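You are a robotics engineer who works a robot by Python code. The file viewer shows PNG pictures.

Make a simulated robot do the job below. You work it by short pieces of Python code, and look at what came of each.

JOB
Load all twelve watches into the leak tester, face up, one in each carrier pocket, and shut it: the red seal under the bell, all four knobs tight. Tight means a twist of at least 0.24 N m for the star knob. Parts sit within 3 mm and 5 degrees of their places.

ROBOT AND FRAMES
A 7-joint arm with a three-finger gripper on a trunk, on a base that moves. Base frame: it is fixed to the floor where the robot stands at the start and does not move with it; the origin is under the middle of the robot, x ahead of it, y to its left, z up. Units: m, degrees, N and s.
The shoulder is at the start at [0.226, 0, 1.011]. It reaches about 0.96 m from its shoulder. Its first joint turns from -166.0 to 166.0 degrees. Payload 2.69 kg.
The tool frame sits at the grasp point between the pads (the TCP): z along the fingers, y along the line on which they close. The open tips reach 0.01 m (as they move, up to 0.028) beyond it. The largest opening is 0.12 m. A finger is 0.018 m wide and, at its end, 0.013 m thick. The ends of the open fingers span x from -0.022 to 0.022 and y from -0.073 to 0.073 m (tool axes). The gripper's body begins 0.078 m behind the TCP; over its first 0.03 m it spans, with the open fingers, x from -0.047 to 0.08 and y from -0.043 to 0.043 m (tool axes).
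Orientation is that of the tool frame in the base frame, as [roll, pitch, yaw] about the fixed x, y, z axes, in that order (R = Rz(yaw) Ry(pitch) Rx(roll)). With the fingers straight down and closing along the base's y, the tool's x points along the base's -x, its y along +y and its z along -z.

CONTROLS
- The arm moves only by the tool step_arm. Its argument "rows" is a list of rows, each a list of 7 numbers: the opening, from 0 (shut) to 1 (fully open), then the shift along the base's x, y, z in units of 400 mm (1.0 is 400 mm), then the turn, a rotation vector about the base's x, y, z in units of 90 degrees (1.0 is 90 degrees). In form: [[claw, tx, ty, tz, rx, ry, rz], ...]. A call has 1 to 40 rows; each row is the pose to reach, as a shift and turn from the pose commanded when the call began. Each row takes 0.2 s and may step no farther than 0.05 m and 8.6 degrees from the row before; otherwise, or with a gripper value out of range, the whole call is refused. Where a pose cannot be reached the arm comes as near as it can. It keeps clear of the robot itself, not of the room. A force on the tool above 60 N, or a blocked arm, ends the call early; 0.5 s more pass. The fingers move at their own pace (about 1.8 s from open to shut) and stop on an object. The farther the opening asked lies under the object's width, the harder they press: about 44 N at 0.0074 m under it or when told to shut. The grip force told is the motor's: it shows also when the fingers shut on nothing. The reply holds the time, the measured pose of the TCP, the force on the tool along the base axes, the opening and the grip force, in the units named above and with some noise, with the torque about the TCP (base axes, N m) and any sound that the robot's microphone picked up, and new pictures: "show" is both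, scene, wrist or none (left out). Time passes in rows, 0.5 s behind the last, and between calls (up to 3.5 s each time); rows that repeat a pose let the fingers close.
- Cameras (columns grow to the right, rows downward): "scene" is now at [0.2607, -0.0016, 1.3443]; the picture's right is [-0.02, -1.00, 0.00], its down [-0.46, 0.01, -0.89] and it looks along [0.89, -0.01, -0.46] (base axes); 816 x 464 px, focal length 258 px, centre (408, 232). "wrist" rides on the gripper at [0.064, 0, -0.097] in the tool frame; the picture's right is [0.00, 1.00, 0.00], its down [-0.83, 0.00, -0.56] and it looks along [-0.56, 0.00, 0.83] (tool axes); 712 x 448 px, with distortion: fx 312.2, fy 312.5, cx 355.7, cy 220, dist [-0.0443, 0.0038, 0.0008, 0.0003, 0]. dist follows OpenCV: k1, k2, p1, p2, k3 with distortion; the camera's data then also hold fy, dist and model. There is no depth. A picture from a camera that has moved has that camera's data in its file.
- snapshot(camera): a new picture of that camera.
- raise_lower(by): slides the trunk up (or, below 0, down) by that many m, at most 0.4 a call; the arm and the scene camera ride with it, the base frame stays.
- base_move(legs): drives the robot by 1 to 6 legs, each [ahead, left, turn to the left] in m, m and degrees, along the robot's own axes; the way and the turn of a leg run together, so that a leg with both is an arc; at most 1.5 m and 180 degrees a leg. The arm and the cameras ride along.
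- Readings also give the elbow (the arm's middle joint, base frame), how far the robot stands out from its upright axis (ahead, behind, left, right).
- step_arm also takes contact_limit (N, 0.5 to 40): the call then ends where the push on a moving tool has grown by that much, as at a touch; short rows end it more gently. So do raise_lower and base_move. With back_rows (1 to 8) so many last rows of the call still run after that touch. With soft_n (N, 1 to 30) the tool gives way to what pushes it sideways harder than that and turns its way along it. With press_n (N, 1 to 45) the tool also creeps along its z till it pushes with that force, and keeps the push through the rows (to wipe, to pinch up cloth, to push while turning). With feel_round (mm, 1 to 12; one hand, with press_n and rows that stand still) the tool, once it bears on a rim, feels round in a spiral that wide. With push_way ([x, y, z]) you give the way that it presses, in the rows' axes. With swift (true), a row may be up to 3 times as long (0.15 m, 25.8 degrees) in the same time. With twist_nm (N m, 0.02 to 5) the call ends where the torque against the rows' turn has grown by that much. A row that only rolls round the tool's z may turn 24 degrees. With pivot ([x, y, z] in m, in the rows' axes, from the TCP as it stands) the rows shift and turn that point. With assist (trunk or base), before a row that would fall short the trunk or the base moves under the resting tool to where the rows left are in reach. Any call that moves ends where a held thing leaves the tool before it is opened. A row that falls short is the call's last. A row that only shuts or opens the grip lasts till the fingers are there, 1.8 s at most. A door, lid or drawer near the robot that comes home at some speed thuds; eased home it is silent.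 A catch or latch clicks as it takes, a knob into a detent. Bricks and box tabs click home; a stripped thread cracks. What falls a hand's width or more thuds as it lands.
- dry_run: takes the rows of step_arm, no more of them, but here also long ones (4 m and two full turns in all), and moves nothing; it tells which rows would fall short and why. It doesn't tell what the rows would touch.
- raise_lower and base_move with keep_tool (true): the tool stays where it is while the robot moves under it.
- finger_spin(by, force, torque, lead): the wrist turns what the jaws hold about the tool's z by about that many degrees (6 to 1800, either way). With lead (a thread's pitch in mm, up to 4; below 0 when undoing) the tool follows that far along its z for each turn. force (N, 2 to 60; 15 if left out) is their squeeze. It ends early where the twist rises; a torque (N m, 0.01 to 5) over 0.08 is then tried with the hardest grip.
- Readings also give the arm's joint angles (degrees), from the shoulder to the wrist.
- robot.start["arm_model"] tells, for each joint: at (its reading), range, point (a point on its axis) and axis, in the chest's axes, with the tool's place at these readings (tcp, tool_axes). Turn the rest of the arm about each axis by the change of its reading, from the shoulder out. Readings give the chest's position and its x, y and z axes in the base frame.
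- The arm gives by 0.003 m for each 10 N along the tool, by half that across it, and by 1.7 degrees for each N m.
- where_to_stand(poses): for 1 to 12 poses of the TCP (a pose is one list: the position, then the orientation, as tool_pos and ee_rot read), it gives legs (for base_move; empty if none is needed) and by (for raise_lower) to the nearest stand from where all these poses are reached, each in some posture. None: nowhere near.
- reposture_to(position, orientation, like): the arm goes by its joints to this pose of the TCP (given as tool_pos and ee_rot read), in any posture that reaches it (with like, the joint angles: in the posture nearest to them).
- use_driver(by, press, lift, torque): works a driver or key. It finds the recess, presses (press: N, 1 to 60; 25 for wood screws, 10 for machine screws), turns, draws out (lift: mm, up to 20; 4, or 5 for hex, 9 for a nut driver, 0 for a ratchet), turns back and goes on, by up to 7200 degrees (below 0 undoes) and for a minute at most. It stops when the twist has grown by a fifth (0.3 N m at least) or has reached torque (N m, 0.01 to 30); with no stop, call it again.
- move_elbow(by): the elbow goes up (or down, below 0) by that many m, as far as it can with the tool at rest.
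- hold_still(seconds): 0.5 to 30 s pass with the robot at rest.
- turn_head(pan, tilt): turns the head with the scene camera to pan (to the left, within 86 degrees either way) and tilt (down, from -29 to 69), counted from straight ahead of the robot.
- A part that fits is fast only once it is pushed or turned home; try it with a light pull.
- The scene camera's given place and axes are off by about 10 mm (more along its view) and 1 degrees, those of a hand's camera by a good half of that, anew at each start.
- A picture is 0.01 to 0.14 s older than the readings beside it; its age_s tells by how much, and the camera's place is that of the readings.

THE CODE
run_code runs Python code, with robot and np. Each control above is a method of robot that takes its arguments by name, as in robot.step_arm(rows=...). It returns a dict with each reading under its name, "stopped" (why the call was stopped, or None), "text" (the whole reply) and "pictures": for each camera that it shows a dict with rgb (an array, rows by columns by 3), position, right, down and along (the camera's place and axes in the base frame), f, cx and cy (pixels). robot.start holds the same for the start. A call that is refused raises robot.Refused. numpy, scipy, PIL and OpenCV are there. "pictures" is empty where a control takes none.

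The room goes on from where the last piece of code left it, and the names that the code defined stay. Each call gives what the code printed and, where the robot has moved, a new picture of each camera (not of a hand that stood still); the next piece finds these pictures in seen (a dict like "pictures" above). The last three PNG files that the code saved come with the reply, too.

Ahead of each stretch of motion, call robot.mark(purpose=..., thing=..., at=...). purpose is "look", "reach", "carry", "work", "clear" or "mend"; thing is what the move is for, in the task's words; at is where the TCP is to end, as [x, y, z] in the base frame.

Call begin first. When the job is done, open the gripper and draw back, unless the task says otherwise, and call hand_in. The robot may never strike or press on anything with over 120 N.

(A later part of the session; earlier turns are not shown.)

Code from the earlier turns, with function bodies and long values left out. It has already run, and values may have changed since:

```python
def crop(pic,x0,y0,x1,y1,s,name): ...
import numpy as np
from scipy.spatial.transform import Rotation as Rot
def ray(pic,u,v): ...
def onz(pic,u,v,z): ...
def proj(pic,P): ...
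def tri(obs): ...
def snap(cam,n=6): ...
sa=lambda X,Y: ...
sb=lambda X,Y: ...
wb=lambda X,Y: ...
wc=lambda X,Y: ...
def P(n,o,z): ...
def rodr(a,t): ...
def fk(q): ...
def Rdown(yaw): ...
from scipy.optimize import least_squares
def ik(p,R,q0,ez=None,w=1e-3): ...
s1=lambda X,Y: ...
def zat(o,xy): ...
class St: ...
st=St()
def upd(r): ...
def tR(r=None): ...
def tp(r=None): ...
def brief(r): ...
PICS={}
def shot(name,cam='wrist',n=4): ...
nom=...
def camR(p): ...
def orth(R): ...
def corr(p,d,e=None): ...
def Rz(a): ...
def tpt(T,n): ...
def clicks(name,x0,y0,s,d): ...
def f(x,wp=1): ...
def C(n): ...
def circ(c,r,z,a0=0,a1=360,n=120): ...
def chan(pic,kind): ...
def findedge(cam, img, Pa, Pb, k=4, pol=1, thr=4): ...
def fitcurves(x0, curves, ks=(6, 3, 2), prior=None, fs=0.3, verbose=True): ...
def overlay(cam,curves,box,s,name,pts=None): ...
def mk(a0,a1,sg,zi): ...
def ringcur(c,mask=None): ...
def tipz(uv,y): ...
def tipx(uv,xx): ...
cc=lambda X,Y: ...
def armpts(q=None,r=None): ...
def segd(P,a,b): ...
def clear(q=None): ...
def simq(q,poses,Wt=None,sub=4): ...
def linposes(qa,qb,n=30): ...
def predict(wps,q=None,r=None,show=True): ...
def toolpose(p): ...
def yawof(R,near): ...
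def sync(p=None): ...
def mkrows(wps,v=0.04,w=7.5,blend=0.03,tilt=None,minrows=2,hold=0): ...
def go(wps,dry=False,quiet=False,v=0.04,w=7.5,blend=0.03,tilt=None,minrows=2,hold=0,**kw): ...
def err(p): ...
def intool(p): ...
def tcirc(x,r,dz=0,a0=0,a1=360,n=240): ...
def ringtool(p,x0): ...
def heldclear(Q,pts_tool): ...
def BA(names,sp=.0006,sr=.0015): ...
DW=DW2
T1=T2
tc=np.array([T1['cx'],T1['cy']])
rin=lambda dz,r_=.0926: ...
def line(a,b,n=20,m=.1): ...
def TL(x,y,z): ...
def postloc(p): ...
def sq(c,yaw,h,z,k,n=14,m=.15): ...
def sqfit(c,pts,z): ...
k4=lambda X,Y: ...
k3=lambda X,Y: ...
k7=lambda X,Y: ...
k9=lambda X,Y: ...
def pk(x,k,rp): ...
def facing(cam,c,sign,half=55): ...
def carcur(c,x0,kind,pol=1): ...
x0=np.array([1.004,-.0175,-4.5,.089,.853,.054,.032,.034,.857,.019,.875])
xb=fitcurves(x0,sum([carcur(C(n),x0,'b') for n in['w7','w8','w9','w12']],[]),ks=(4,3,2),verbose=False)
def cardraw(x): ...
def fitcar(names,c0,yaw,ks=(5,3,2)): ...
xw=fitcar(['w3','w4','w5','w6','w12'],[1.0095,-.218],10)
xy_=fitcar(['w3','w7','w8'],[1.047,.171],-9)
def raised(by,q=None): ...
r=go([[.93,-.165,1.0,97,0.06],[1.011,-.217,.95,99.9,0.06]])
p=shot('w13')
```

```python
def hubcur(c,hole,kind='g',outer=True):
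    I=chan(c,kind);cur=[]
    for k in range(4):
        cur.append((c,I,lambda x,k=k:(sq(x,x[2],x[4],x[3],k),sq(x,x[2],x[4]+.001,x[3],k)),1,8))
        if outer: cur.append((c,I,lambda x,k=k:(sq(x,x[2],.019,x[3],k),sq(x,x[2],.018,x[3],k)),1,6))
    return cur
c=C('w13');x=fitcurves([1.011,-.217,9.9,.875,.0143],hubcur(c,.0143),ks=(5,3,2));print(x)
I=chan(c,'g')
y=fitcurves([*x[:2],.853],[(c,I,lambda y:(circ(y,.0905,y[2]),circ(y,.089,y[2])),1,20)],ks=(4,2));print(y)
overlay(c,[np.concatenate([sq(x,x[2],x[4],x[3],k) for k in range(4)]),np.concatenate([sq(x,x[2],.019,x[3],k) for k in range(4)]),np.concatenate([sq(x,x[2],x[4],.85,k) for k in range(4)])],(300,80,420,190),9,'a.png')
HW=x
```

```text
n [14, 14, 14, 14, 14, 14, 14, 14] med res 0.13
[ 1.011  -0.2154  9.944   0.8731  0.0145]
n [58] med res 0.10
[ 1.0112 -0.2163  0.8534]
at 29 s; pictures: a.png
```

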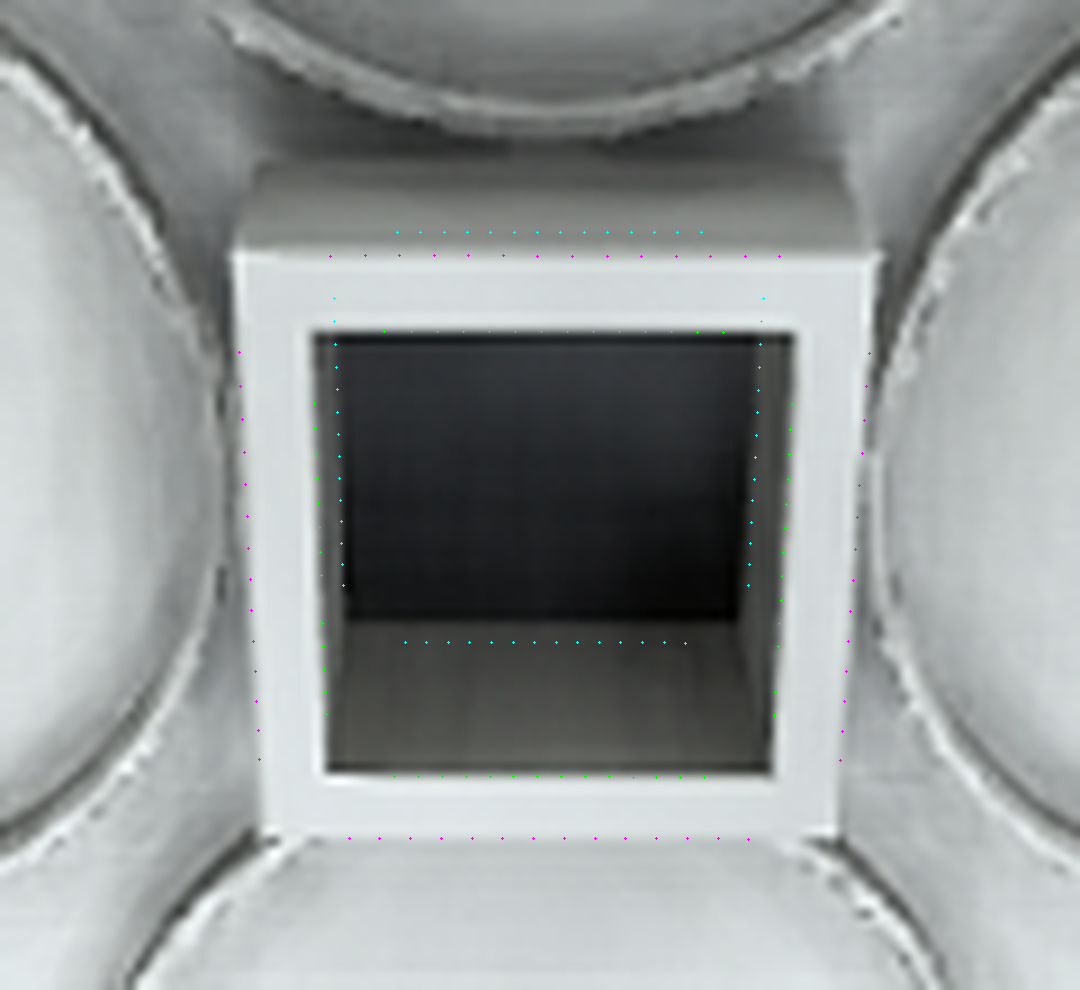

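```python
def trim(p,g=.6):
    t,R=toolpose(p);st.cp=st.cp+g*(t-st.cp);st.cR=Rot.from_rotvec(g*Rot.from_matrix(R@st.cR.T).as_rotvec()).as_matrix()@st.cR;st.cyaw=yawof(st.cR,st.cyaw)
trim(PICS['w13'],.8)
g=[1.011,-.2162];yw=99.94
r=go([[*g,.91,yw,.05],[*g,.8885,yw,.05]],v=0.025,blend=.01)
p=shot('w14');err(p);print(clear())
c=C(p);x=fitcurves(HW,hubcur(c,.0143),ks=(5,3,2));t,R=toolpose(p);print(x,R.T@(np.r_[x[:2],x[3]]-t),yawof(R,yw))
```

```text
t 30.3 pos [1.012, -0.2174, 0.8874] rot [-180.0, 0.0, -79.9] yaw 100.1 F [0.3, 0.3, -0.2] T [0.0, 0.0, 0.01] gap 0.0496 gf 0.2 
  q [-61.7, 104.0, 91.5, 88.8, 75.9, 88.9, 52.8] elbow [0.673, -0.0842, 1.1219] stopped None
  extra {"joints allow a turn about the tool's z of": [120.0, -230.0]}
cam-derived minus commanded: mm [-1.1 -0.5 -1.1] deg [-0.08  0.09  0.16]
[0.091 0.1  ]
n [14, 13, 14, 13, 14, 14, 14, 14] med res 0.21
[ 1.0112 -0.2148 10.2401  0.8719  0.0147] [-0.0017 -0.0016  0.0156] 100.09897028750203
at 30 s; pictures: scene, wrist
```

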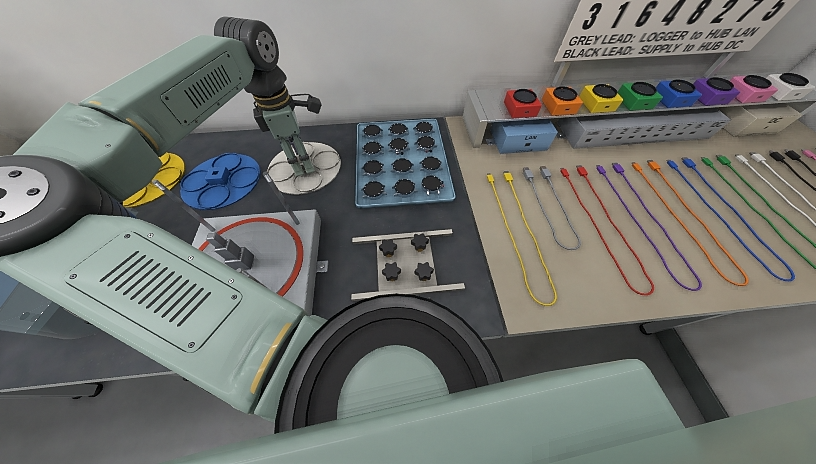

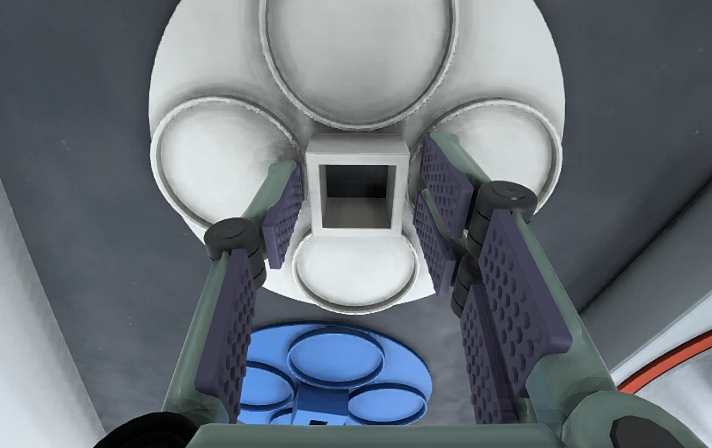

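```python
a=st.cp+R@[0,-.001,0]
r=go([[*a,yw,0.0]],minrows=1,hold=1)
assert 0.033<r['finger_gap']<0.04
robot.mark(purpose='carry',thing='white carrier',at=[*tc,0.933])
ty=90+T1['yaw']
r=go([[a[0],a[1],.94,yw,0],[.96,-.2,1.075,95,0],[.86,-.17,1.085,90,0],[*tc,1.085,ty,0],[*tc,1.04,ty,0]],v=0.035)
p=shot('w15');shot('s15','scene');err(p);print(clear())
```

```text
t 31.1 pos [1.0123, -0.2171, 0.888] rot [-180.0, 0.0, -79.9] yaw 100.1 F [0.4, 0.5, 0.2] T [-0.03, -0.06, 0.05] gap 0.038 gf 29.4 
  q [-61.5, 104.1, 91.5, 88.5, 75.8, 89.0, 53.0] elbow [0.6752, -0.0855, 1.1237] stopped None
  extra {"joints allow a turn about the tool's z of": [120.0, -230.0]}
t 34.8 pos [0.7339, -0.1309, 1.0399] rot [179.8, -0.3, -95.4] yaw 84.6 F [0.2, -1.1, -2.7] T [0.03, 0.0, -0.01] gap 0.038 gf 43.6 
  q [-108.2, 107.8, 60.3, 118.5, 58.8, 105.6, 75.7] elbow [0.4022, -0.0438, 1.1615] stopped None
  extra {"joints allow a turn about the tool's z of": [100.0, -10.0]}
cam-derived minus commanded: mm [ 0.6  0.1 -0.8] deg [-0.28  0.15 -0.04]
[0.215 0.215]
at 35 s; pictures: scene, wrist
```

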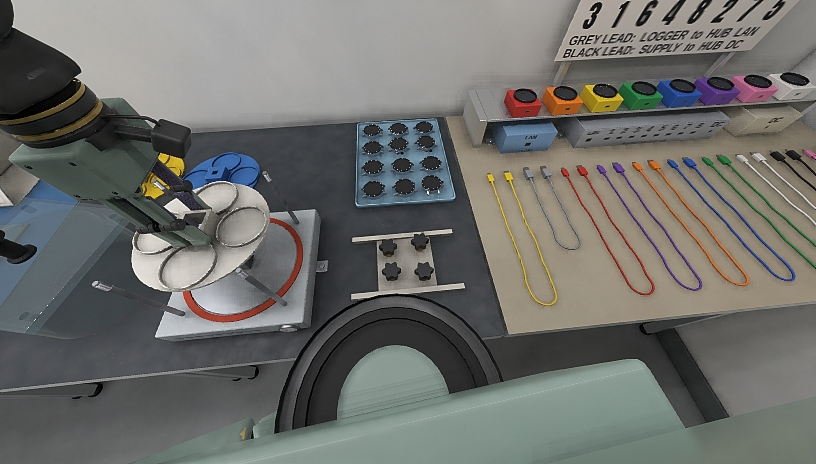

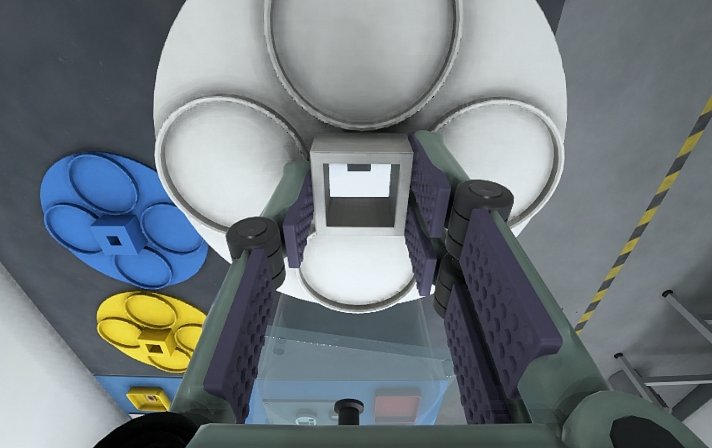

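```python
def hubT(x,Pl): return Pl@Rot.from_rotvec(x[3:6]).as_matrix().T+x[:3]   # local: z down, origin hub top centre
def hubtool(p,x0,hole,kind='g',ks=(8,4,2)):
    c=intool(p);I=chan(c,kind);Ig=chan(c,'g');cur=[]
    for k in range(4): cur.append((c,Ig,lambda x,k=k:(hubT(x,sq([0,0],0,x[6],0,k)),hubT(x,sq([0,0],0,x[6]+.001,0,k))),1,8))
    cur.append((c,Ig,lambda x:(hubT(x,sq([0,0],0,.019,0,0)),hubT(x,sq([0,0],0,.018,0,0))),1,5))
    for a0,a1 in [(20,60),(-60,-20),(110,125),(-125,-110),(140,160),(-160,-140)]:
        cur.append((c,I,lambda x,a0=a0,a1=a1:(hubT(x,circ([0,0],.0905,.022,a0,a1,24)),hubT(x,circ([0,0],.0895,.022,a0,a1,24))),1,15))
    x=fitcurves(x0,cur,ks=ks,prior=lambda x:np.r_[x[3:5]/.02,(x[6]-hole)/.0005]);print('hub in tool',x[:3]*1000,np.degrees(x[3:6]),x[6]*2000)
    return c,x
c,xh=hubtool(PICS['w15'],[-.001,0,.014,0,0,0,.0143],.0143)
overlay(c,[hubT(xh,circ([0,0],.0905,.022)),np.concatenate([hubT(xh,sq([0,0],0,h,0,k)) for k in range(4) for h in(.019,xh[6])])],(140,0,580,330),3,'a.png')
Rt=Rdown(ty);off=(Rt@xh[:3])[:2];print(off)
trim(PICS['w15'],.5)
r=go([[*(tc-off),.9705,ty,0]],v=0.02,hold=1)
p=shot('w16');err(p)
crop(p,280,100,440,330,6,'b.png')
```

```text
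n [8, 14, 14, 14, 14, 10, 10, 7, 24, 12, 17] med res 0.11
hub in tool [-0.0783 -0.0799 13.7565] [ 0.0757  0.0552 -0.0416] 28.769758665522925
[0.0001 0.0001]
t 36.0 pos [0.733, -0.1307, 0.9699] rot [179.8, -0.3, -95.4] yaw 84.6 F [-0.1, 0.1, -1.5] T [0.01, 0.02, -0.01] gap 0.038 gf 43.8 
  q [-109.6, 102.9, 67.5, 125.4, 65.8, 100.1, 74.5] elbow [0.3937, -0.0332, 1.1267] stopped None
  extra {"joints allow a turn about the tool's z of": [100.0, -40.0]}
cam-derived minus commanded: mm [-2.  -0.9 -0.8] deg [-0.42  0.16 -0.04]
at 36 s; pictures: scene, wrist, a.png, b.png
```

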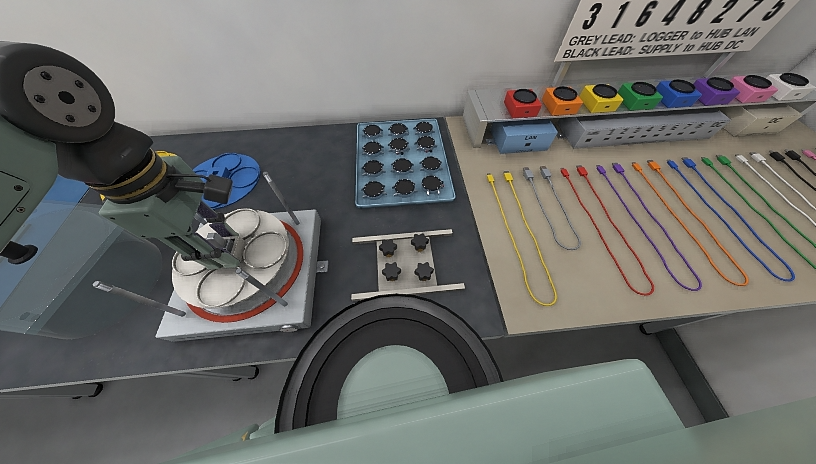

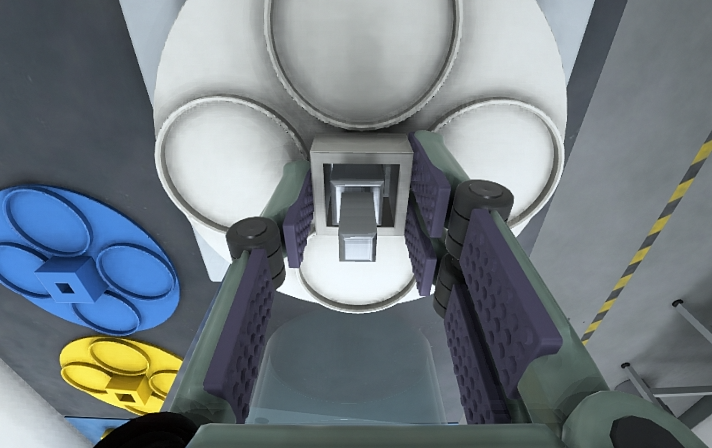

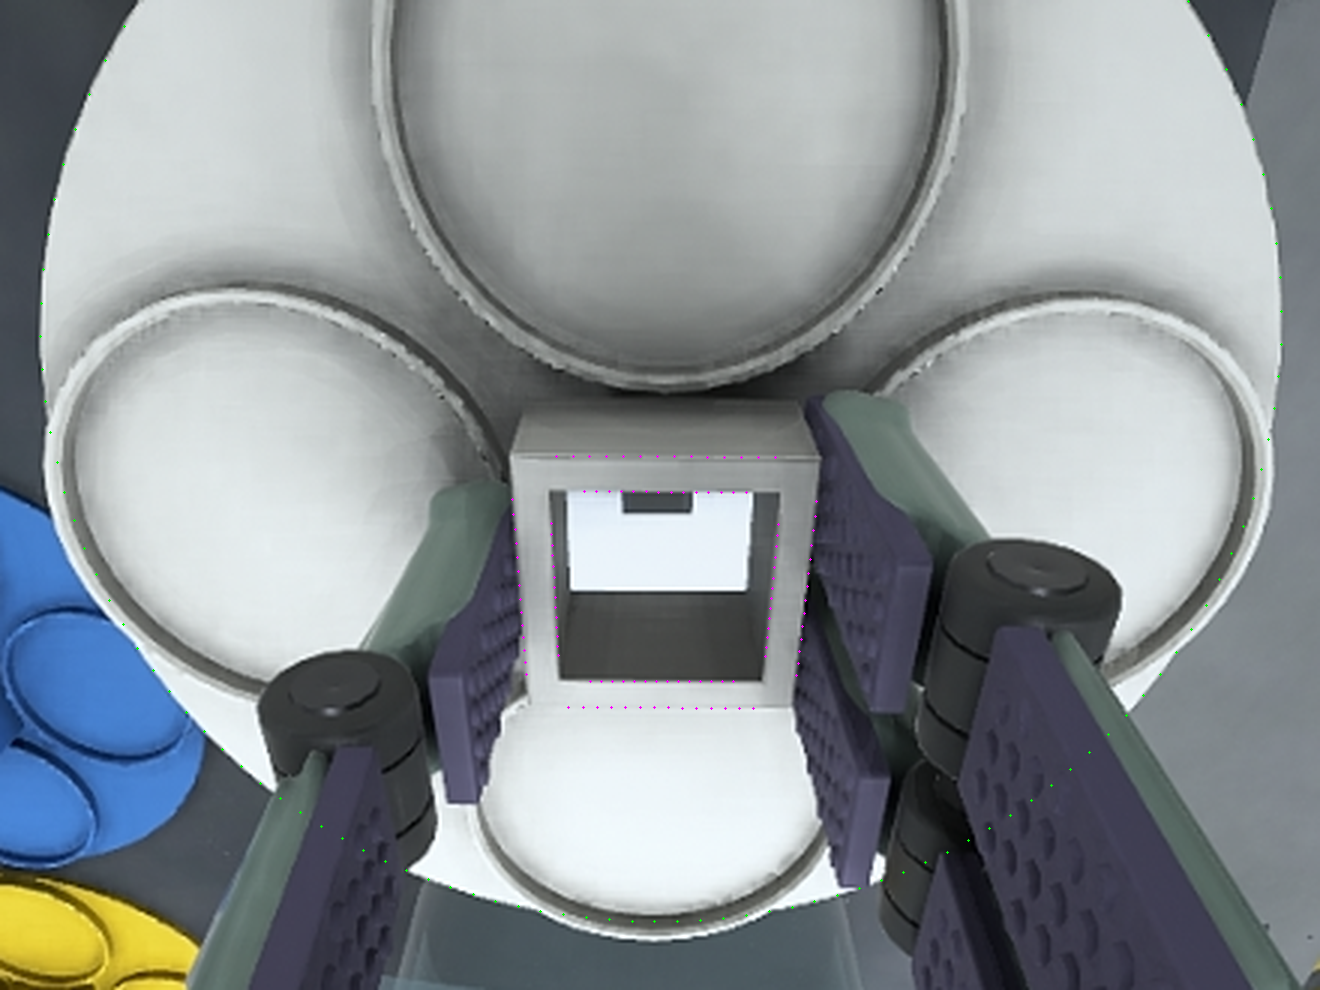

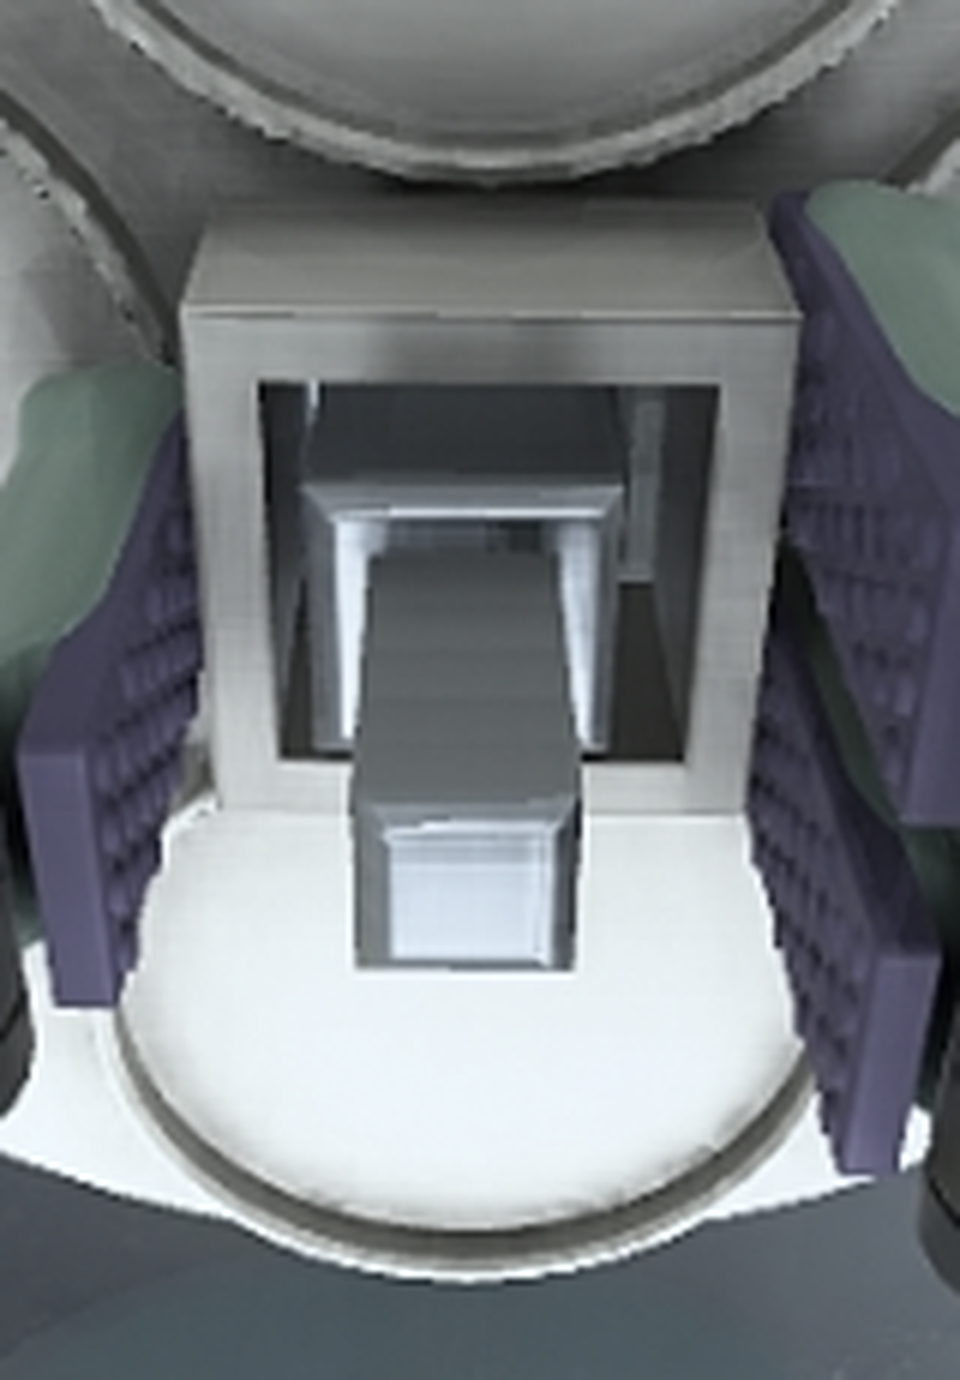

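```python
p=PICS['w16'];c=C(p);t,R=toolpose(p)
kk=lambda X,Y:np.array([280+X/6-.5,100+Y/6-.5])
ob=[('p2t_BR',kk(303,486)),('p2t_FR',kk(622,486)),('p2t_BL',kk(315,750)),('p2t_FL',kk(606,752)),('p3t_BR',kk(353,803)),('p3t_FR',kk(583,799)),('p3t_BL',kk(356,970)),('p3t_FL',kk(576,970))]
def f(x):
    T=dict(T1);T['cx']+=x[0];T['cy']+=x[1];T['z2']+=x[2];T['zp']+=x[2];T['h2']=x[3];T['h3']=x[4];T['yaw']+=x[5]
    return np.r_[np.concatenate([proj(c,tpt(T,k))[0]-uv for k,uv in ob])/.3,x[:3]/.002,x[5]/.3]
s=least_squares(f,[0,0,0,.01,.006,0],x_scale='jac');print(s.x*[1000,1000,1000,1000,1000,1],(s.fun*.3).round(1))
hb=R@hubT(xh,np.array([[0,0,.025]]))[0]+t;print('hole bottom',hb,'offset to post mm',(tc+s.x[:2]-hb[:2])*1000,'tool yaw',yawof(R,ty))
```

```text
[-0.494  -1.6645  1.502   9.6861  5.6924  0.1222] [ 0.2  0.   0.2  0.2  0.1  0.1  0.3 -0.2 -0.1 -0.8 -0.3 -0.   0.4  0.4 -0.6  0.4 -0.1 -0.2  0.2  0.1]
hole bottom [ 0.7314 -0.1314  0.931 ] offset to post mm [ 1.5521 -0.4357] tool yaw 84.59501270123485
at 36 s; pictures: none, as the robot has not moved
```

```python
trim(p,1.0)
tgt=tc+[-.0005,-.0013]-(Rdown(ty)@hubT(xh,np.array([[0,0,.025]]))[0])[:2];print(tgt,st.cp)
r=go([[*tgt,.968,ty,0],[*tgt,.9315,ty,0]],v=0.005,blend=.001,contact_limit=8)
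print(r['text'].split('\n')[0:2])
p=shot('w17');print(toolpose(p)[0])
```

```text
[ 0.7328 -0.1315] [ 0.7314 -0.1312  0.9697]
t 38.3 pos [0.734, -0.1325, 0.9323] rot [-180.0, 0.0, -95.4] yaw 84.6 F [-0.6, 0.0, 0.7] T [-0.04, -0.13, 0.0] gap 0.038 gf 44.4 
  q [-109.6, 100.4, 71.9, 128.1, 70.5, 97.4, 73.6] elbow [0.3905, -0.0296, 1.1108] stopped None
  extra {"joints allow a turn about the tool's z of": [100.0, -70.0]}
['clock: 38.3', 'tool_pos: [0.734, -0.1325, 0.9323]']
[ 0.7345 -0.1297  0.9331]
at 38 s; pictures: scene, wrist
```

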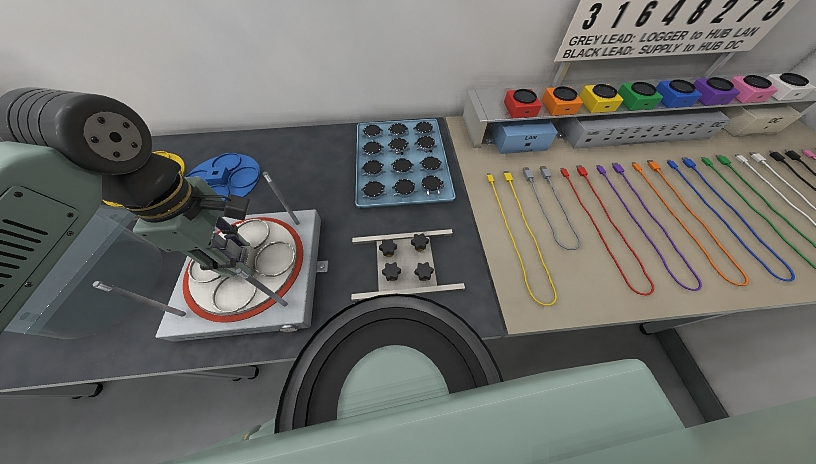

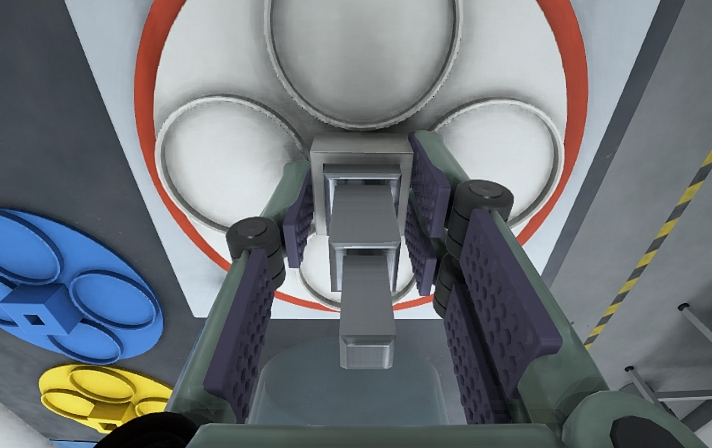

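```python
crop(PICS['w5'],0,0,250,300,4.5,'a.png')
crop(PICS['w4'],0,0,300,230,4.5,'b.png')
crop(PICS['s12'],350,112,462,214,11,'c.png')
```

```text
at 38 s; pictures: a.png, b.png, c.png
```

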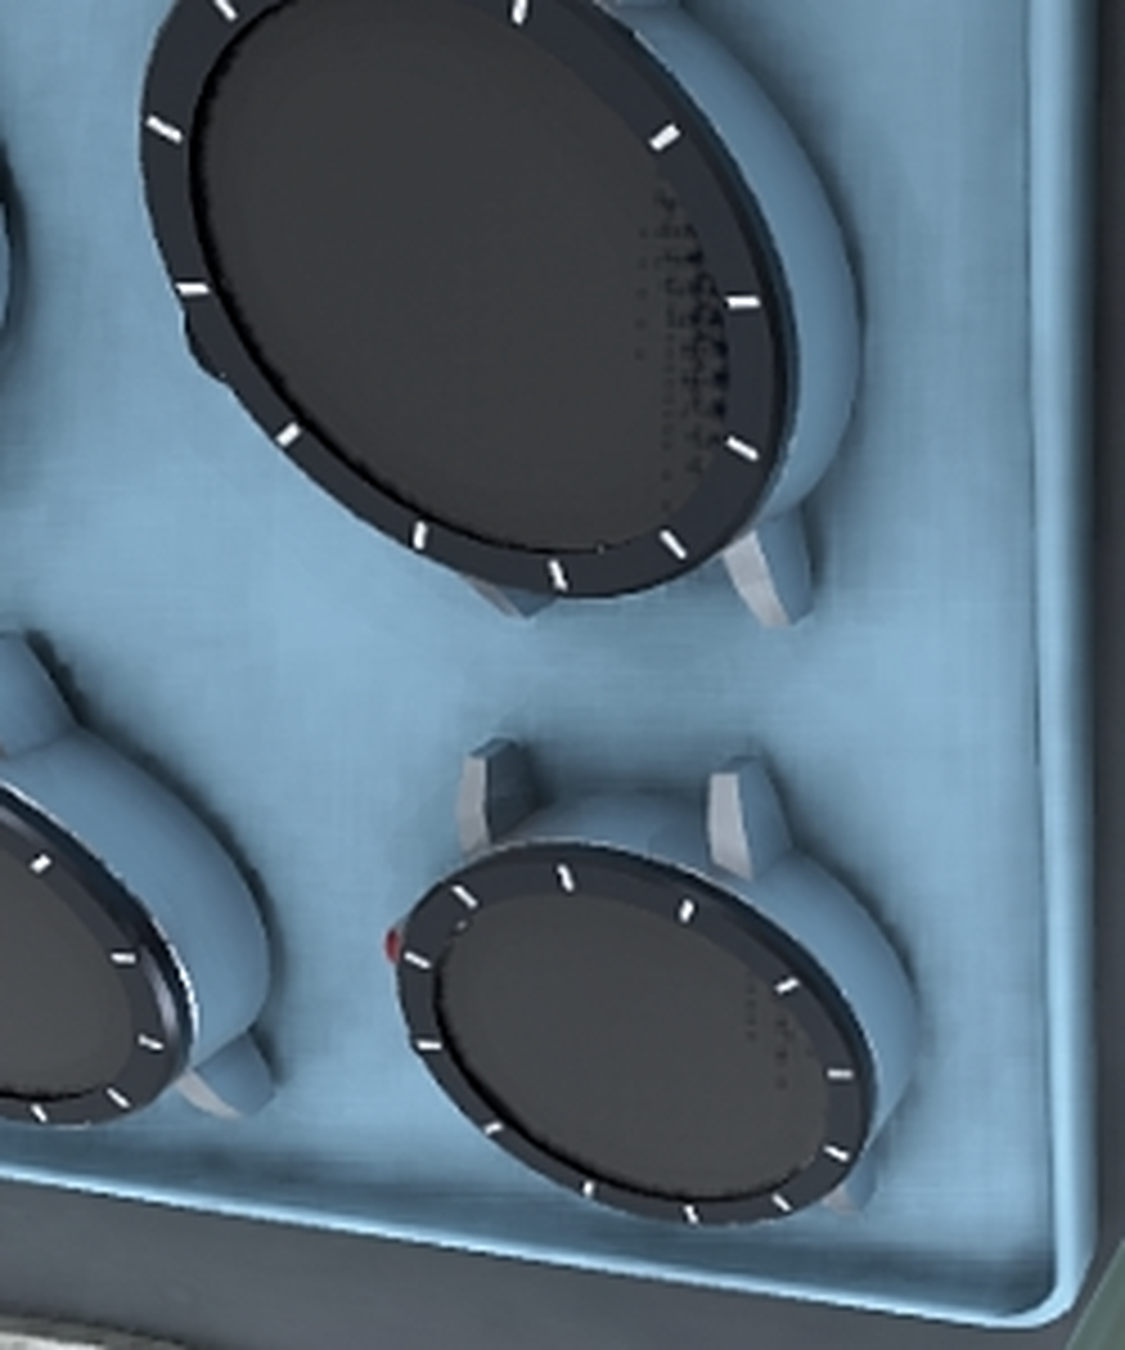

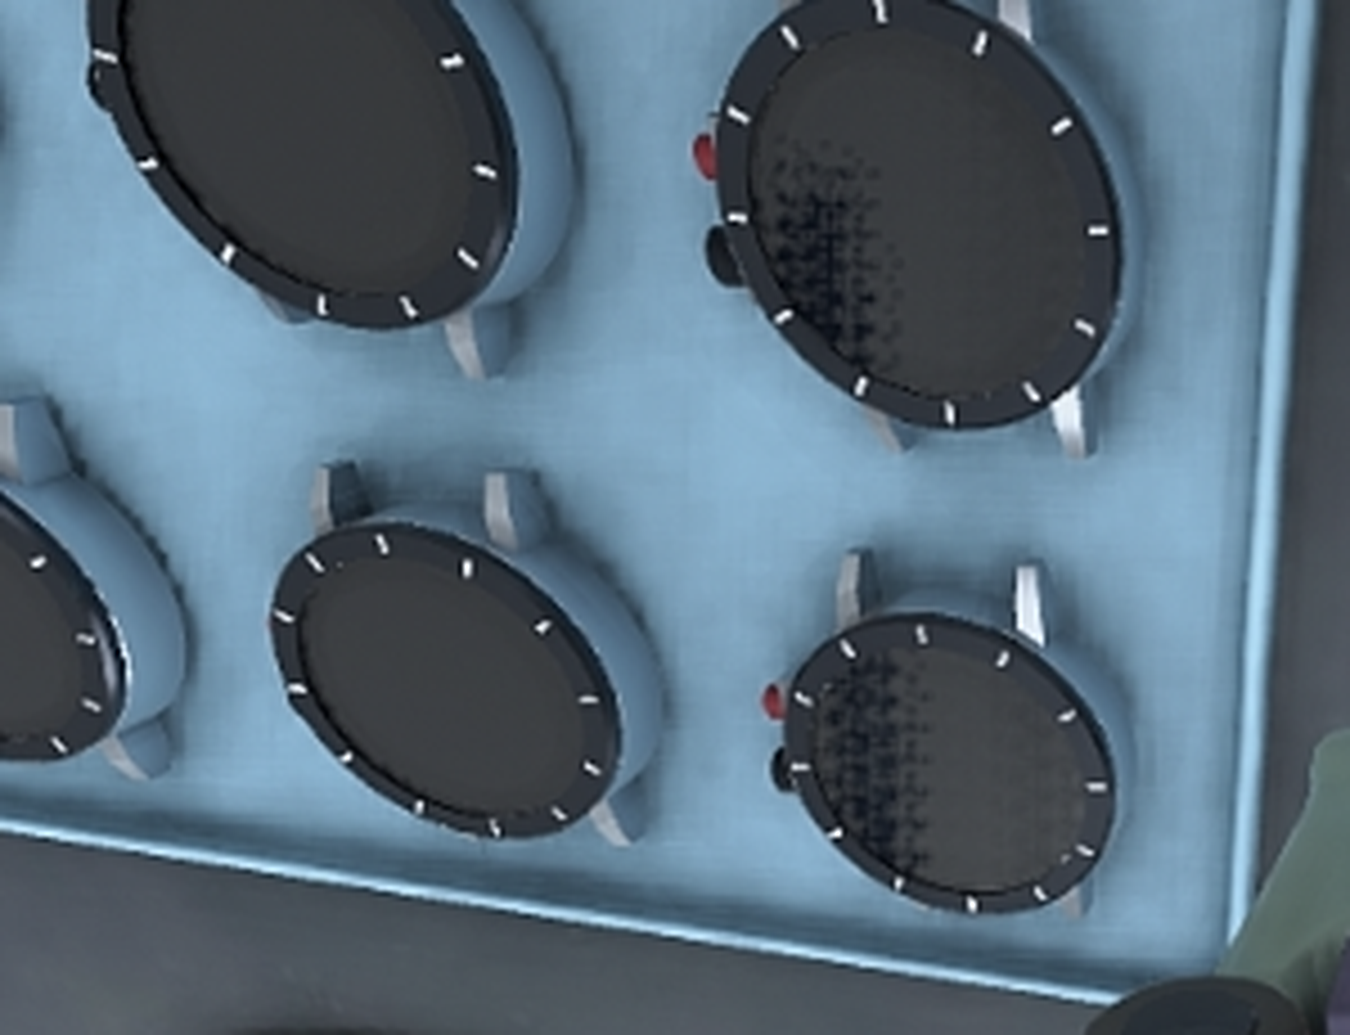

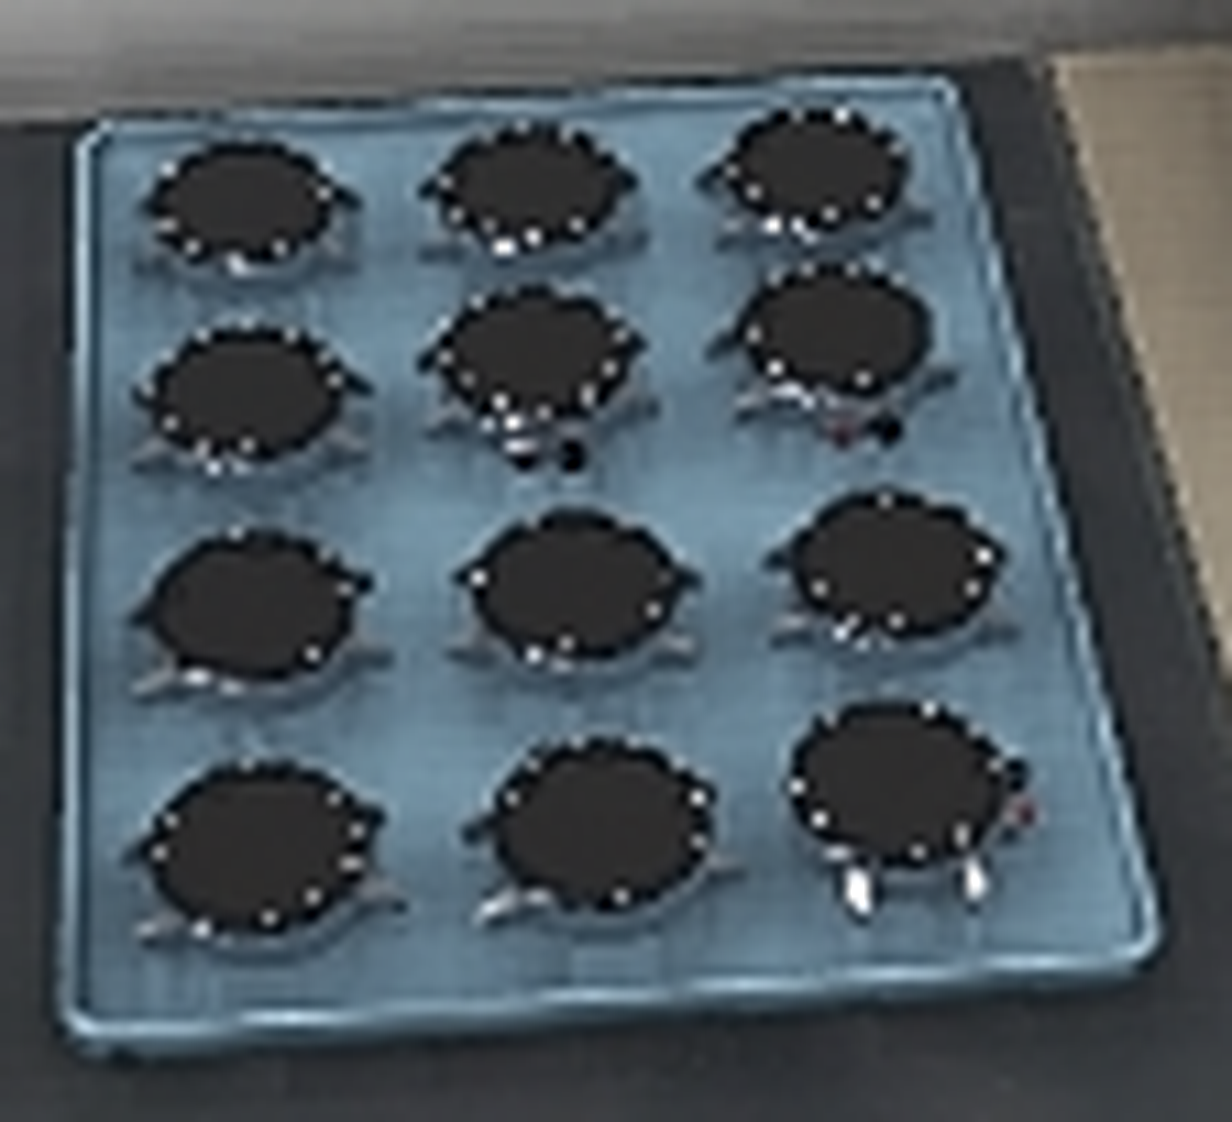

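```python
from scipy.ndimage import label, center_of_mass, median_filter
def ticks(p):
    I=p['rgb'].astype(float).min(2);bg=median_filter(I,11 );D=I-bg
    m=(D>45)&(bg<105);L,n=label(m,np.ones((3,3)));out=[]
    for i,sl in enumerate(__import__('scipy').ndimage.find_objects(L)):
        if (L[sl]==i+1).sum()>70: continue
        y0,y1,x0,x1=max(sl[0].start-1,0),sl[0].stop+1,max(sl[1].start-1,0),sl[1].stop+1
        w=np.clip(D[y0:y1,x0:x1]-15,0,None);cy,cx=center_of_mass(w);out.append((x0+cx,y0+cy))
    return np.array(out)
def tickpts(x,rt): a=np.radians(x[2]+30*np.arange(12));return np.stack([x[0]+rt*np.cos(a),x[1]+rt*np.sin(a),np.full(12,x[3])],1)
for n in ['w3','w4','w5','w6']: PICS[n]['ticks']=ticks(PICS[n])
def grab(n,c0,z,rt=.0205):
    c=C(n);tk=PICS[n]['ticks'];Pw=np.array([onz(c,*uv,z) for uv in tk]);d=np.linalg.norm(Pw[:,:2]-c0,axis=1);return tk[np.abs(d-rt)<.004],Pw[np.abs(d-rt)<.004]
for n,uv in [('w4',(950/4.5,765/4.5)),('w5',(632/4.5,1030/4.5)),('w3',(1188/4,617/4))]:
    print([onz(C(n),*uv,z).round(4).tolist() for z in(.862,.866,.87)])
```

```text
[[0.8892, -0.378, 0.862], [0.8874, -0.38, 0.866], [0.8855, -0.3821, 0.87]]
[[0.891, -0.3796, 0.862], [0.8878, -0.3827, 0.866], [0.8846, -0.3859, 0.87]]
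[[0.889, -0.3786, 0.862], [0.8881, -0.3801, 0.866], [0.8872, -0.3816, 0.87]]
at 38 s; pictures: none, as the robot has not moved
```

```python
def fitwatch(names,c0,z0,rt=None,zfix=False,yaw0=None):
    ob=[]
    for n in names:
        tk,Pw=grab(n,np.array(c0),z0)
        if len(tk)>=3: ob.append((C(n),tk,Pw))
    if not ob: return None
    d=np.concatenate([o[2][:,:2] for o in ob])-c0;ya=np.degrees(np.angle(np.sum(np.exp(12j*np.arctan2(d[:,1],d[:,0])))))/12
    def f(x):
        e=[]
        for c,tk,_ in ob:
            uv=proj(c,tickpts(x,x[4]));D=tk[:,None]-uv[None];i=np.argmin(np.linalg.norm(D,axis=2),1);e.append(D[np.arange(len(tk)),i].ravel())
        return np.concatenate(e+[[(x[3]-z0)/(1e-5 if zfix else .02),(x[4]-(rt or .0205))/(1e-5 if rt else .01)]])
    s=least_squares(f,[*c0,ya,z0,rt or .0205],x_scale='jac',loss='cauchy',f_scale=.4)
    return s.x,[len(o[1]) for o in ob],np.median(np.abs(s.fun))
print(fitwatch(['w3','w4','w5','w6'],[.889,-.379],.863))
print(fitwatch(['w3','w4','w5','w6'],onz(C('w3'),1165/4,330/4,.863)[:2],.863))
print(fitwatch(['w3','w4','w6'],onz(C('w3'),925/4,612/4,.863)[:2],.863))
k4=lambda X,Y:(C('w4'),X/4.5-.5,Y/4.5-.5);k5=lambda X,Y:(C('w5'),X/4.5-.5,Y/4.5-.5)
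for n,o in dict(lugtip1=[k4(1027,567),k5(724,772)],lugroot1=[k4(1030,640),k5(733,873)],lugtip2=[k4(853,553),k5(481,755)],lugtip_far=[k4(1078,456),k5(780,626)],casebottom=[k4(1040,562),k5(750,757)]).items(): print(n,tri(o))
```

```text
(array([ 0.8891, -0.3779,  0.4121,  0.8644,  0.0217]), [13, 17, 21, 15], np.float64(0.6478878365035712))
(array([ 0.8816, -0.4508,  2.1309,  0.8638,  0.0215]), [12, 15, 15, 12], np.float64(0.6981779867356128))
(array([ 0.9608, -0.3852,  1.6489,  0.8643,  0.0215]), [12, 16, 15], np.float64(0.34920652593429224))
lugtip1 (array([ 0.8763, -0.4078,  0.8574]), [0.0006, 0.0006])
lugroot1 (array([ 0.8761, -0.3985,  0.8605]), [0.0006, 0.0006])
lugtip2 (array([ 0.9004, -0.4077,  0.857 ]), [0.0004, 0.0004])
lugtip_far (array([ 0.8672, -0.4234,  0.8581]), [0.0003, 0.0003])
casebottom (array([ 0.8761, -0.4072,  0.8529]), [0.0007, 0.0007])
at 38 s; pictures: none, as the robot has not moved
```

```python
import scipy.ndimage as ndi
def ticks(p,big=90):
    A=p['rgb'].astype(float);I=A.min(2)
    op=ndi.grey_opening(I,size=(7,7));D=I-op
    m=(D>40)&(op<95);L,n=ndi.label(m,np.ones((3,3)));out=[]
    for i,sl in enumerate(ndi.find_objects(L)):
        mk=L[sl]==i+1
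        if mk.sum()>big: continue
        y0,y1,x0,x1=max(sl[0].start-1,0),sl[0].stop+1,max(sl[1].start-1,0),sl[1].stop+1
        px=A[sl][mk];pk_=px[px.min(1).argmax()]
        if pk_.min()<110 or pk_[2]-pk_[0]>45: continue
        w=np.clip(D[y0:y1,x0:x1]-15,0,None);cy,cx=ndi.center_of_mass(w);out.append((x0+cx,y0+cy))
    return np.array(out)
for n in ['w3','w4','w5','w6']: PICS[n]['ticks']=ticks(PICS[n])
def fitw(cams,c0,z0,rt=None,zs=.02):
    # cams: list of (cam, tick pixels)
    ob=[]
    for c,tk in cams:
        Pw=np.array([onz(c,*uv,z0) for uv in tk]);d=np.linalg.norm(Pw[:,:2]-c0,axis=1);m=np.abs(d-.0213)<.0045
        if m.sum()>=3: ob.append((c,tk[m],Pw[m]))
    if not ob: return None
    d=np.concatenate([o[2][:,:2] for o in ob])-c0;ya=np.degrees(np.angle(np.sum(np.exp(12j*np.arctan2(d[:,1],d[:,0])))))/12
    def f(x):
        e=[]
        for c,tk,_ in ob:
            uv=proj(c,tickpts(x,x[4]));D=tk[:,None]-uv[None];i=np.argmin(np.linalg.norm(D,axis=2),1);e.append(D[np.arange(len(tk)),i].ravel())
        return np.concatenate(e+[[.3*(x[3]-z0)/zs,(x[4]-(rt or .0213))/(1e-5 if rt else .01)]])
    s=least_squares(f,[*c0,ya,z0,rt or .0213],x_scale='jac',loss='soft_l1',f_scale=.4)
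    s=least_squares(f,s.x,x_scale='jac',loss='cauchy',f_scale=.3)
    return s.x,[len(o[1]) for o in ob],round(float(np.median(np.abs(s.fun))),2)
CT=lambda ns:[(C(n),PICS[n]['ticks']) for n in ns]
for ns in (['w3','w4','w5','w6'],['w3'],['w4'],['w5'],['w6']): print(ns,fitw(CT(ns),[.889,-.378],.864,rt=None if len(ns)>1 else .0213))
x=fitw(CT(['w5']),[.889,-.378],.864,rt=.0213)[0];c=C('w5')
overlay(c,[tickpts(x,x[4]),circ(x,.0235,x[3]-.011),circ(x,.023,x[3]-.0003),np.array([onz(c,*uv,x[3]) for uv in PICS['w5']['ticks']])],(70,150,250,300),7,'a.png')
k3=lambda X,Y:(C('w3'),X/4-.5,Y/4-.5)
print('rim corner',tri([k3(1335,742),k5(1058,1312),(C('w6'),261,241)]))
```

```text
['w3', 'w4', 'w5', 'w6'] (array([ 0.8894, -0.3785,  0.4795,  0.8654,  0.0216]), [15, 19, 23, 18], 0.88)
['w3'] (array([ 0.8888, -0.3791,  0.3874,  0.8664,  0.0213]), [15], 0.11)
['w4'] (array([ 0.8877, -0.379 ,  0.5089,  0.8671,  0.0213]), [19], 0.11)
['w5'] (array([ 0.8885, -0.3796,  0.4214,  0.8666,  0.0213]), [23], 0.3)
['w6'] (array([ 0.8892, -0.3793,  0.4719,  0.8672,  0.0213]), [18], 0.13)
rim corner (array([ 0.8547, -0.3341,  0.8545]), [0.0005, 0.0004, 0.0007])
at 38 s; pictures: a.png
```

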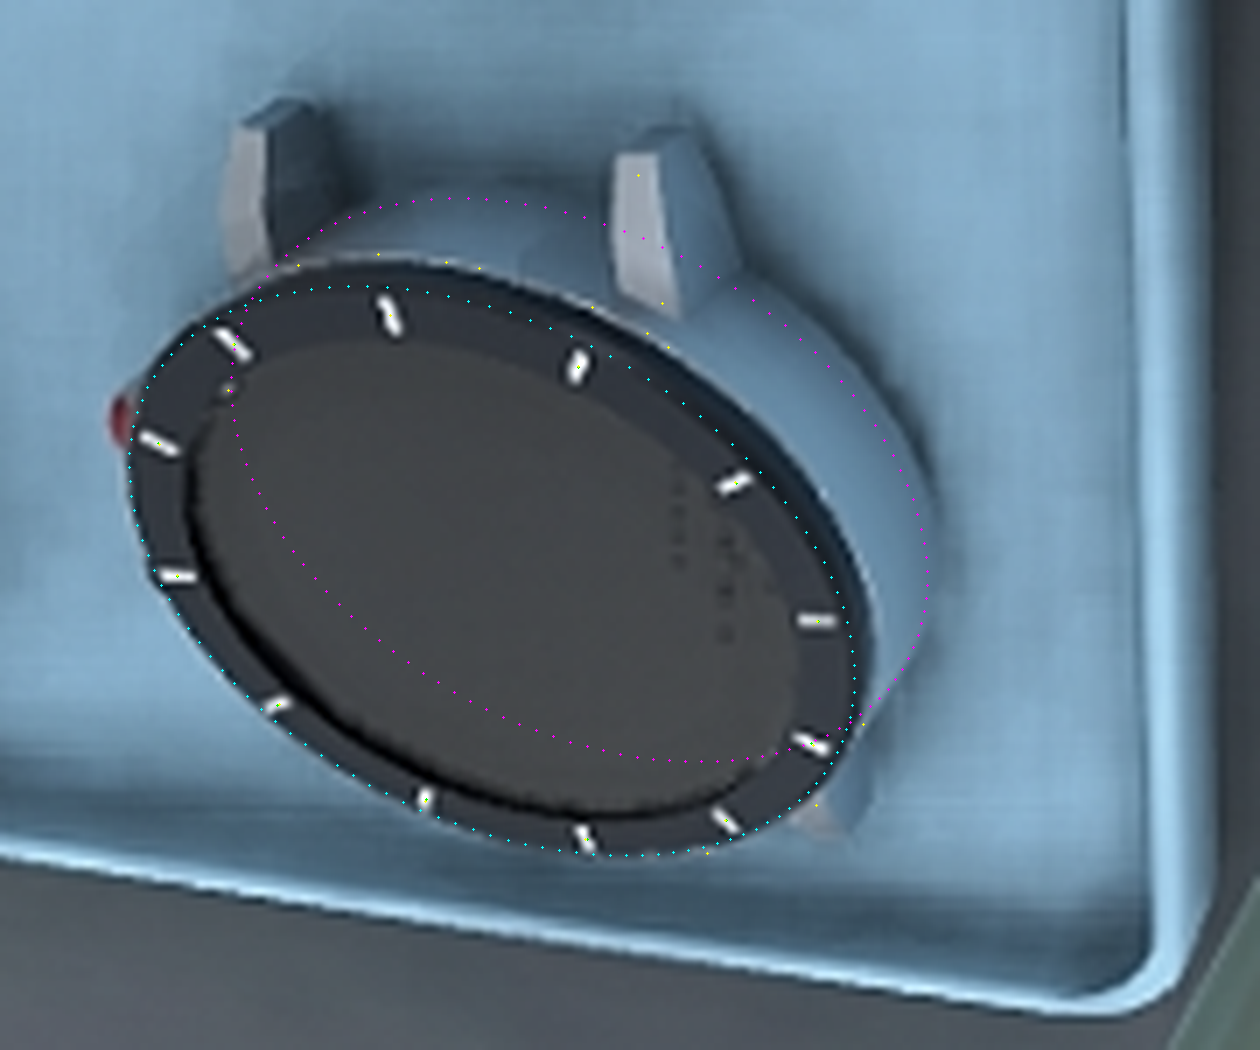

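```python
ZW=.865;RT=.0215
w3c={(0,0):(1188,617),(1,0):(925,612),(2,0):(667,612),(3,0):(413,610),(0,1):(1165,330),(1,1):(868,330),(2,1):(553,346),(3,1):(298,332),(0,2):(1113,22),(1,2):(800,-22),(2,2):(440,-8),(3,2):(162,-15)}
sc={(0,0):(257,845),(0,1):(601,824),(0,2):(897,782),(1,0):(253,605),(1,1):(573,585),(1,2):(890,563),(2,0):(246,393),(2,1):(533,353),(2,2):(832,328),(3,0):(243,204),(3,1):(530,186),(3,2):(815,167)}
WP={}
for k,(X,Y) in w3c.items():
    c0=onz(C('w3'),X/4-.5,Y/4-.5,ZW)[:2];x,n,res=fitw(CT(['w3']),c0,ZW,rt=RT,zs=.0005);WP[k]=x
    print(k,x[:4],n,res,'scene',onz(PICS['s12'],350+sc[k][0]/11,112+sc[k][1]/11,ZW)[:2]-x[:2])
```

```text
(0, 0) [ 0.8892 -0.3786  0.3618  0.8649] [13] 0.13 scene [ 0.0038 -0.0009]
(1, 0) [ 0.9605 -0.3859  1.8186  0.8648] [14] 0.17 scene [ 0.0035 -0.0004]
(2, 0) [ 1.0319 -0.3933 -7.0979  0.8649] [12] 0.11 scene [0.0029 0.0011]
(3, 0) [  1.1031  -0.4008 -10.3237   0.8649] [14] 0.13 scene [0.0022 0.0019]
(0, 1) [ 0.8815 -0.4509  2.1712  0.8649] [14] 0.09 scene [ 0.0043 -0.0012]
(1, 1) [  0.9529  -0.4583 -13.02     0.8649] [15] 0.11 scene [0.0046 0.0002]
(2, 1) [ 1.0322 -0.4629 -3.041   0.8648] [11] 0.12 scene [0.0047 0.0012]
(3, 1) [ 1.0956 -0.4731 -7.1676  0.8649] [15] 0.14 scene [0.0039 0.002 ]
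(0, 2) [ 0.8807 -0.5155 -3.3382  0.8648] [7] 0.1 scene [ 0.0056 -0.0012]
(1, 2) [ 0.9453 -0.5307 -9.4787  0.865 ] [7] 0.1 scene [0.0064 0.0004]
(2, 2) [ 1.0261 -0.536   3.0298  0.8649] [7] 0.13 scene [0.0069 0.0015]
(3, 2) [ 1.0871 -0.5445 -4.3054  0.865 ] [8] 0.35 scene [0.0071 0.001 ]
at 38 s; pictures: none, as the robot has not moved
```

```python
cn=corr(nom,DW)
def tiptop(p,u0,u1):
    A=p['rgb'].astype(float)[100:200,u0:u1];m=(A[...,2]-A[...,1]>10)&(A[...,0]-A[...,1]>2)&(A.mean(2)<130)
    ys,xs=np.nonzero(ndi.binary_opening(m,np.ones((2,2))));y=ys.min();return xs[ys<=y+1].mean()+u0,y+100
for n in ['w2','w13','w14','w15','w4','w5']:
    p=PICS[n];uv=tiptop(p,375,560);print(n,p['gap'],uv,tipx(uv,.022))
im=np.concatenate([PICS[n]['rgb'][120:200,u:u+70] for n,u in [('w13',420),('w14',405),('w15',395),('w4',385)]],1);crop(im,0,0,280,80,5,'a.png')
```

```text
Traceback (most recent call last):
  File "code53", line 7, in <module>
    p=PICS[n];uv=tiptop(p,375,560);print(n,p['gap'],uv,tipx(uv,.022))
                 ~~~~~~^^^^^^^^^^^
  File "code53", line 5, in tiptop
    ys,xs=np.nonzero(ndi.binary_opening(m,np.ones((2,2))));y=ys.min();return xs[ys<=y+1].mean()+u0,y+100
                                                             ~~~~~~^^
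ValueError: zero-size array to reduction operation minimum which has no identity
at 38 s; pictures: none, as the robot has not moved
```

```python
im=np.concatenate([PICS[n]['rgb'][120:200,u:u+60] for n,u in [('w13',420),('w14',405),('w15',395),('w4',385)]],1);crop(im,0,0,240,80,6,'a.png')
for n,g_,z_ in [('w13',.0598,.026),('w14',.0496,.027),('w15',.038,.0275),('w4',.0304,.028)]: print(n,proj(cn,[[.022,g_/2,z_],[.004,g_/2,z_]]).round(1).tolist())
```

```text
w13 [[437.0, 133.2], [430.8, 174.8]]
w14 [[423.7, 132.3], [418.4, 173.6]]
w15 [[408.9, 131.7], [404.7, 173.0]]
w4 [[399.2, 131.2], [395.7, 172.4]]
at 38 s; pictures: a.png
```

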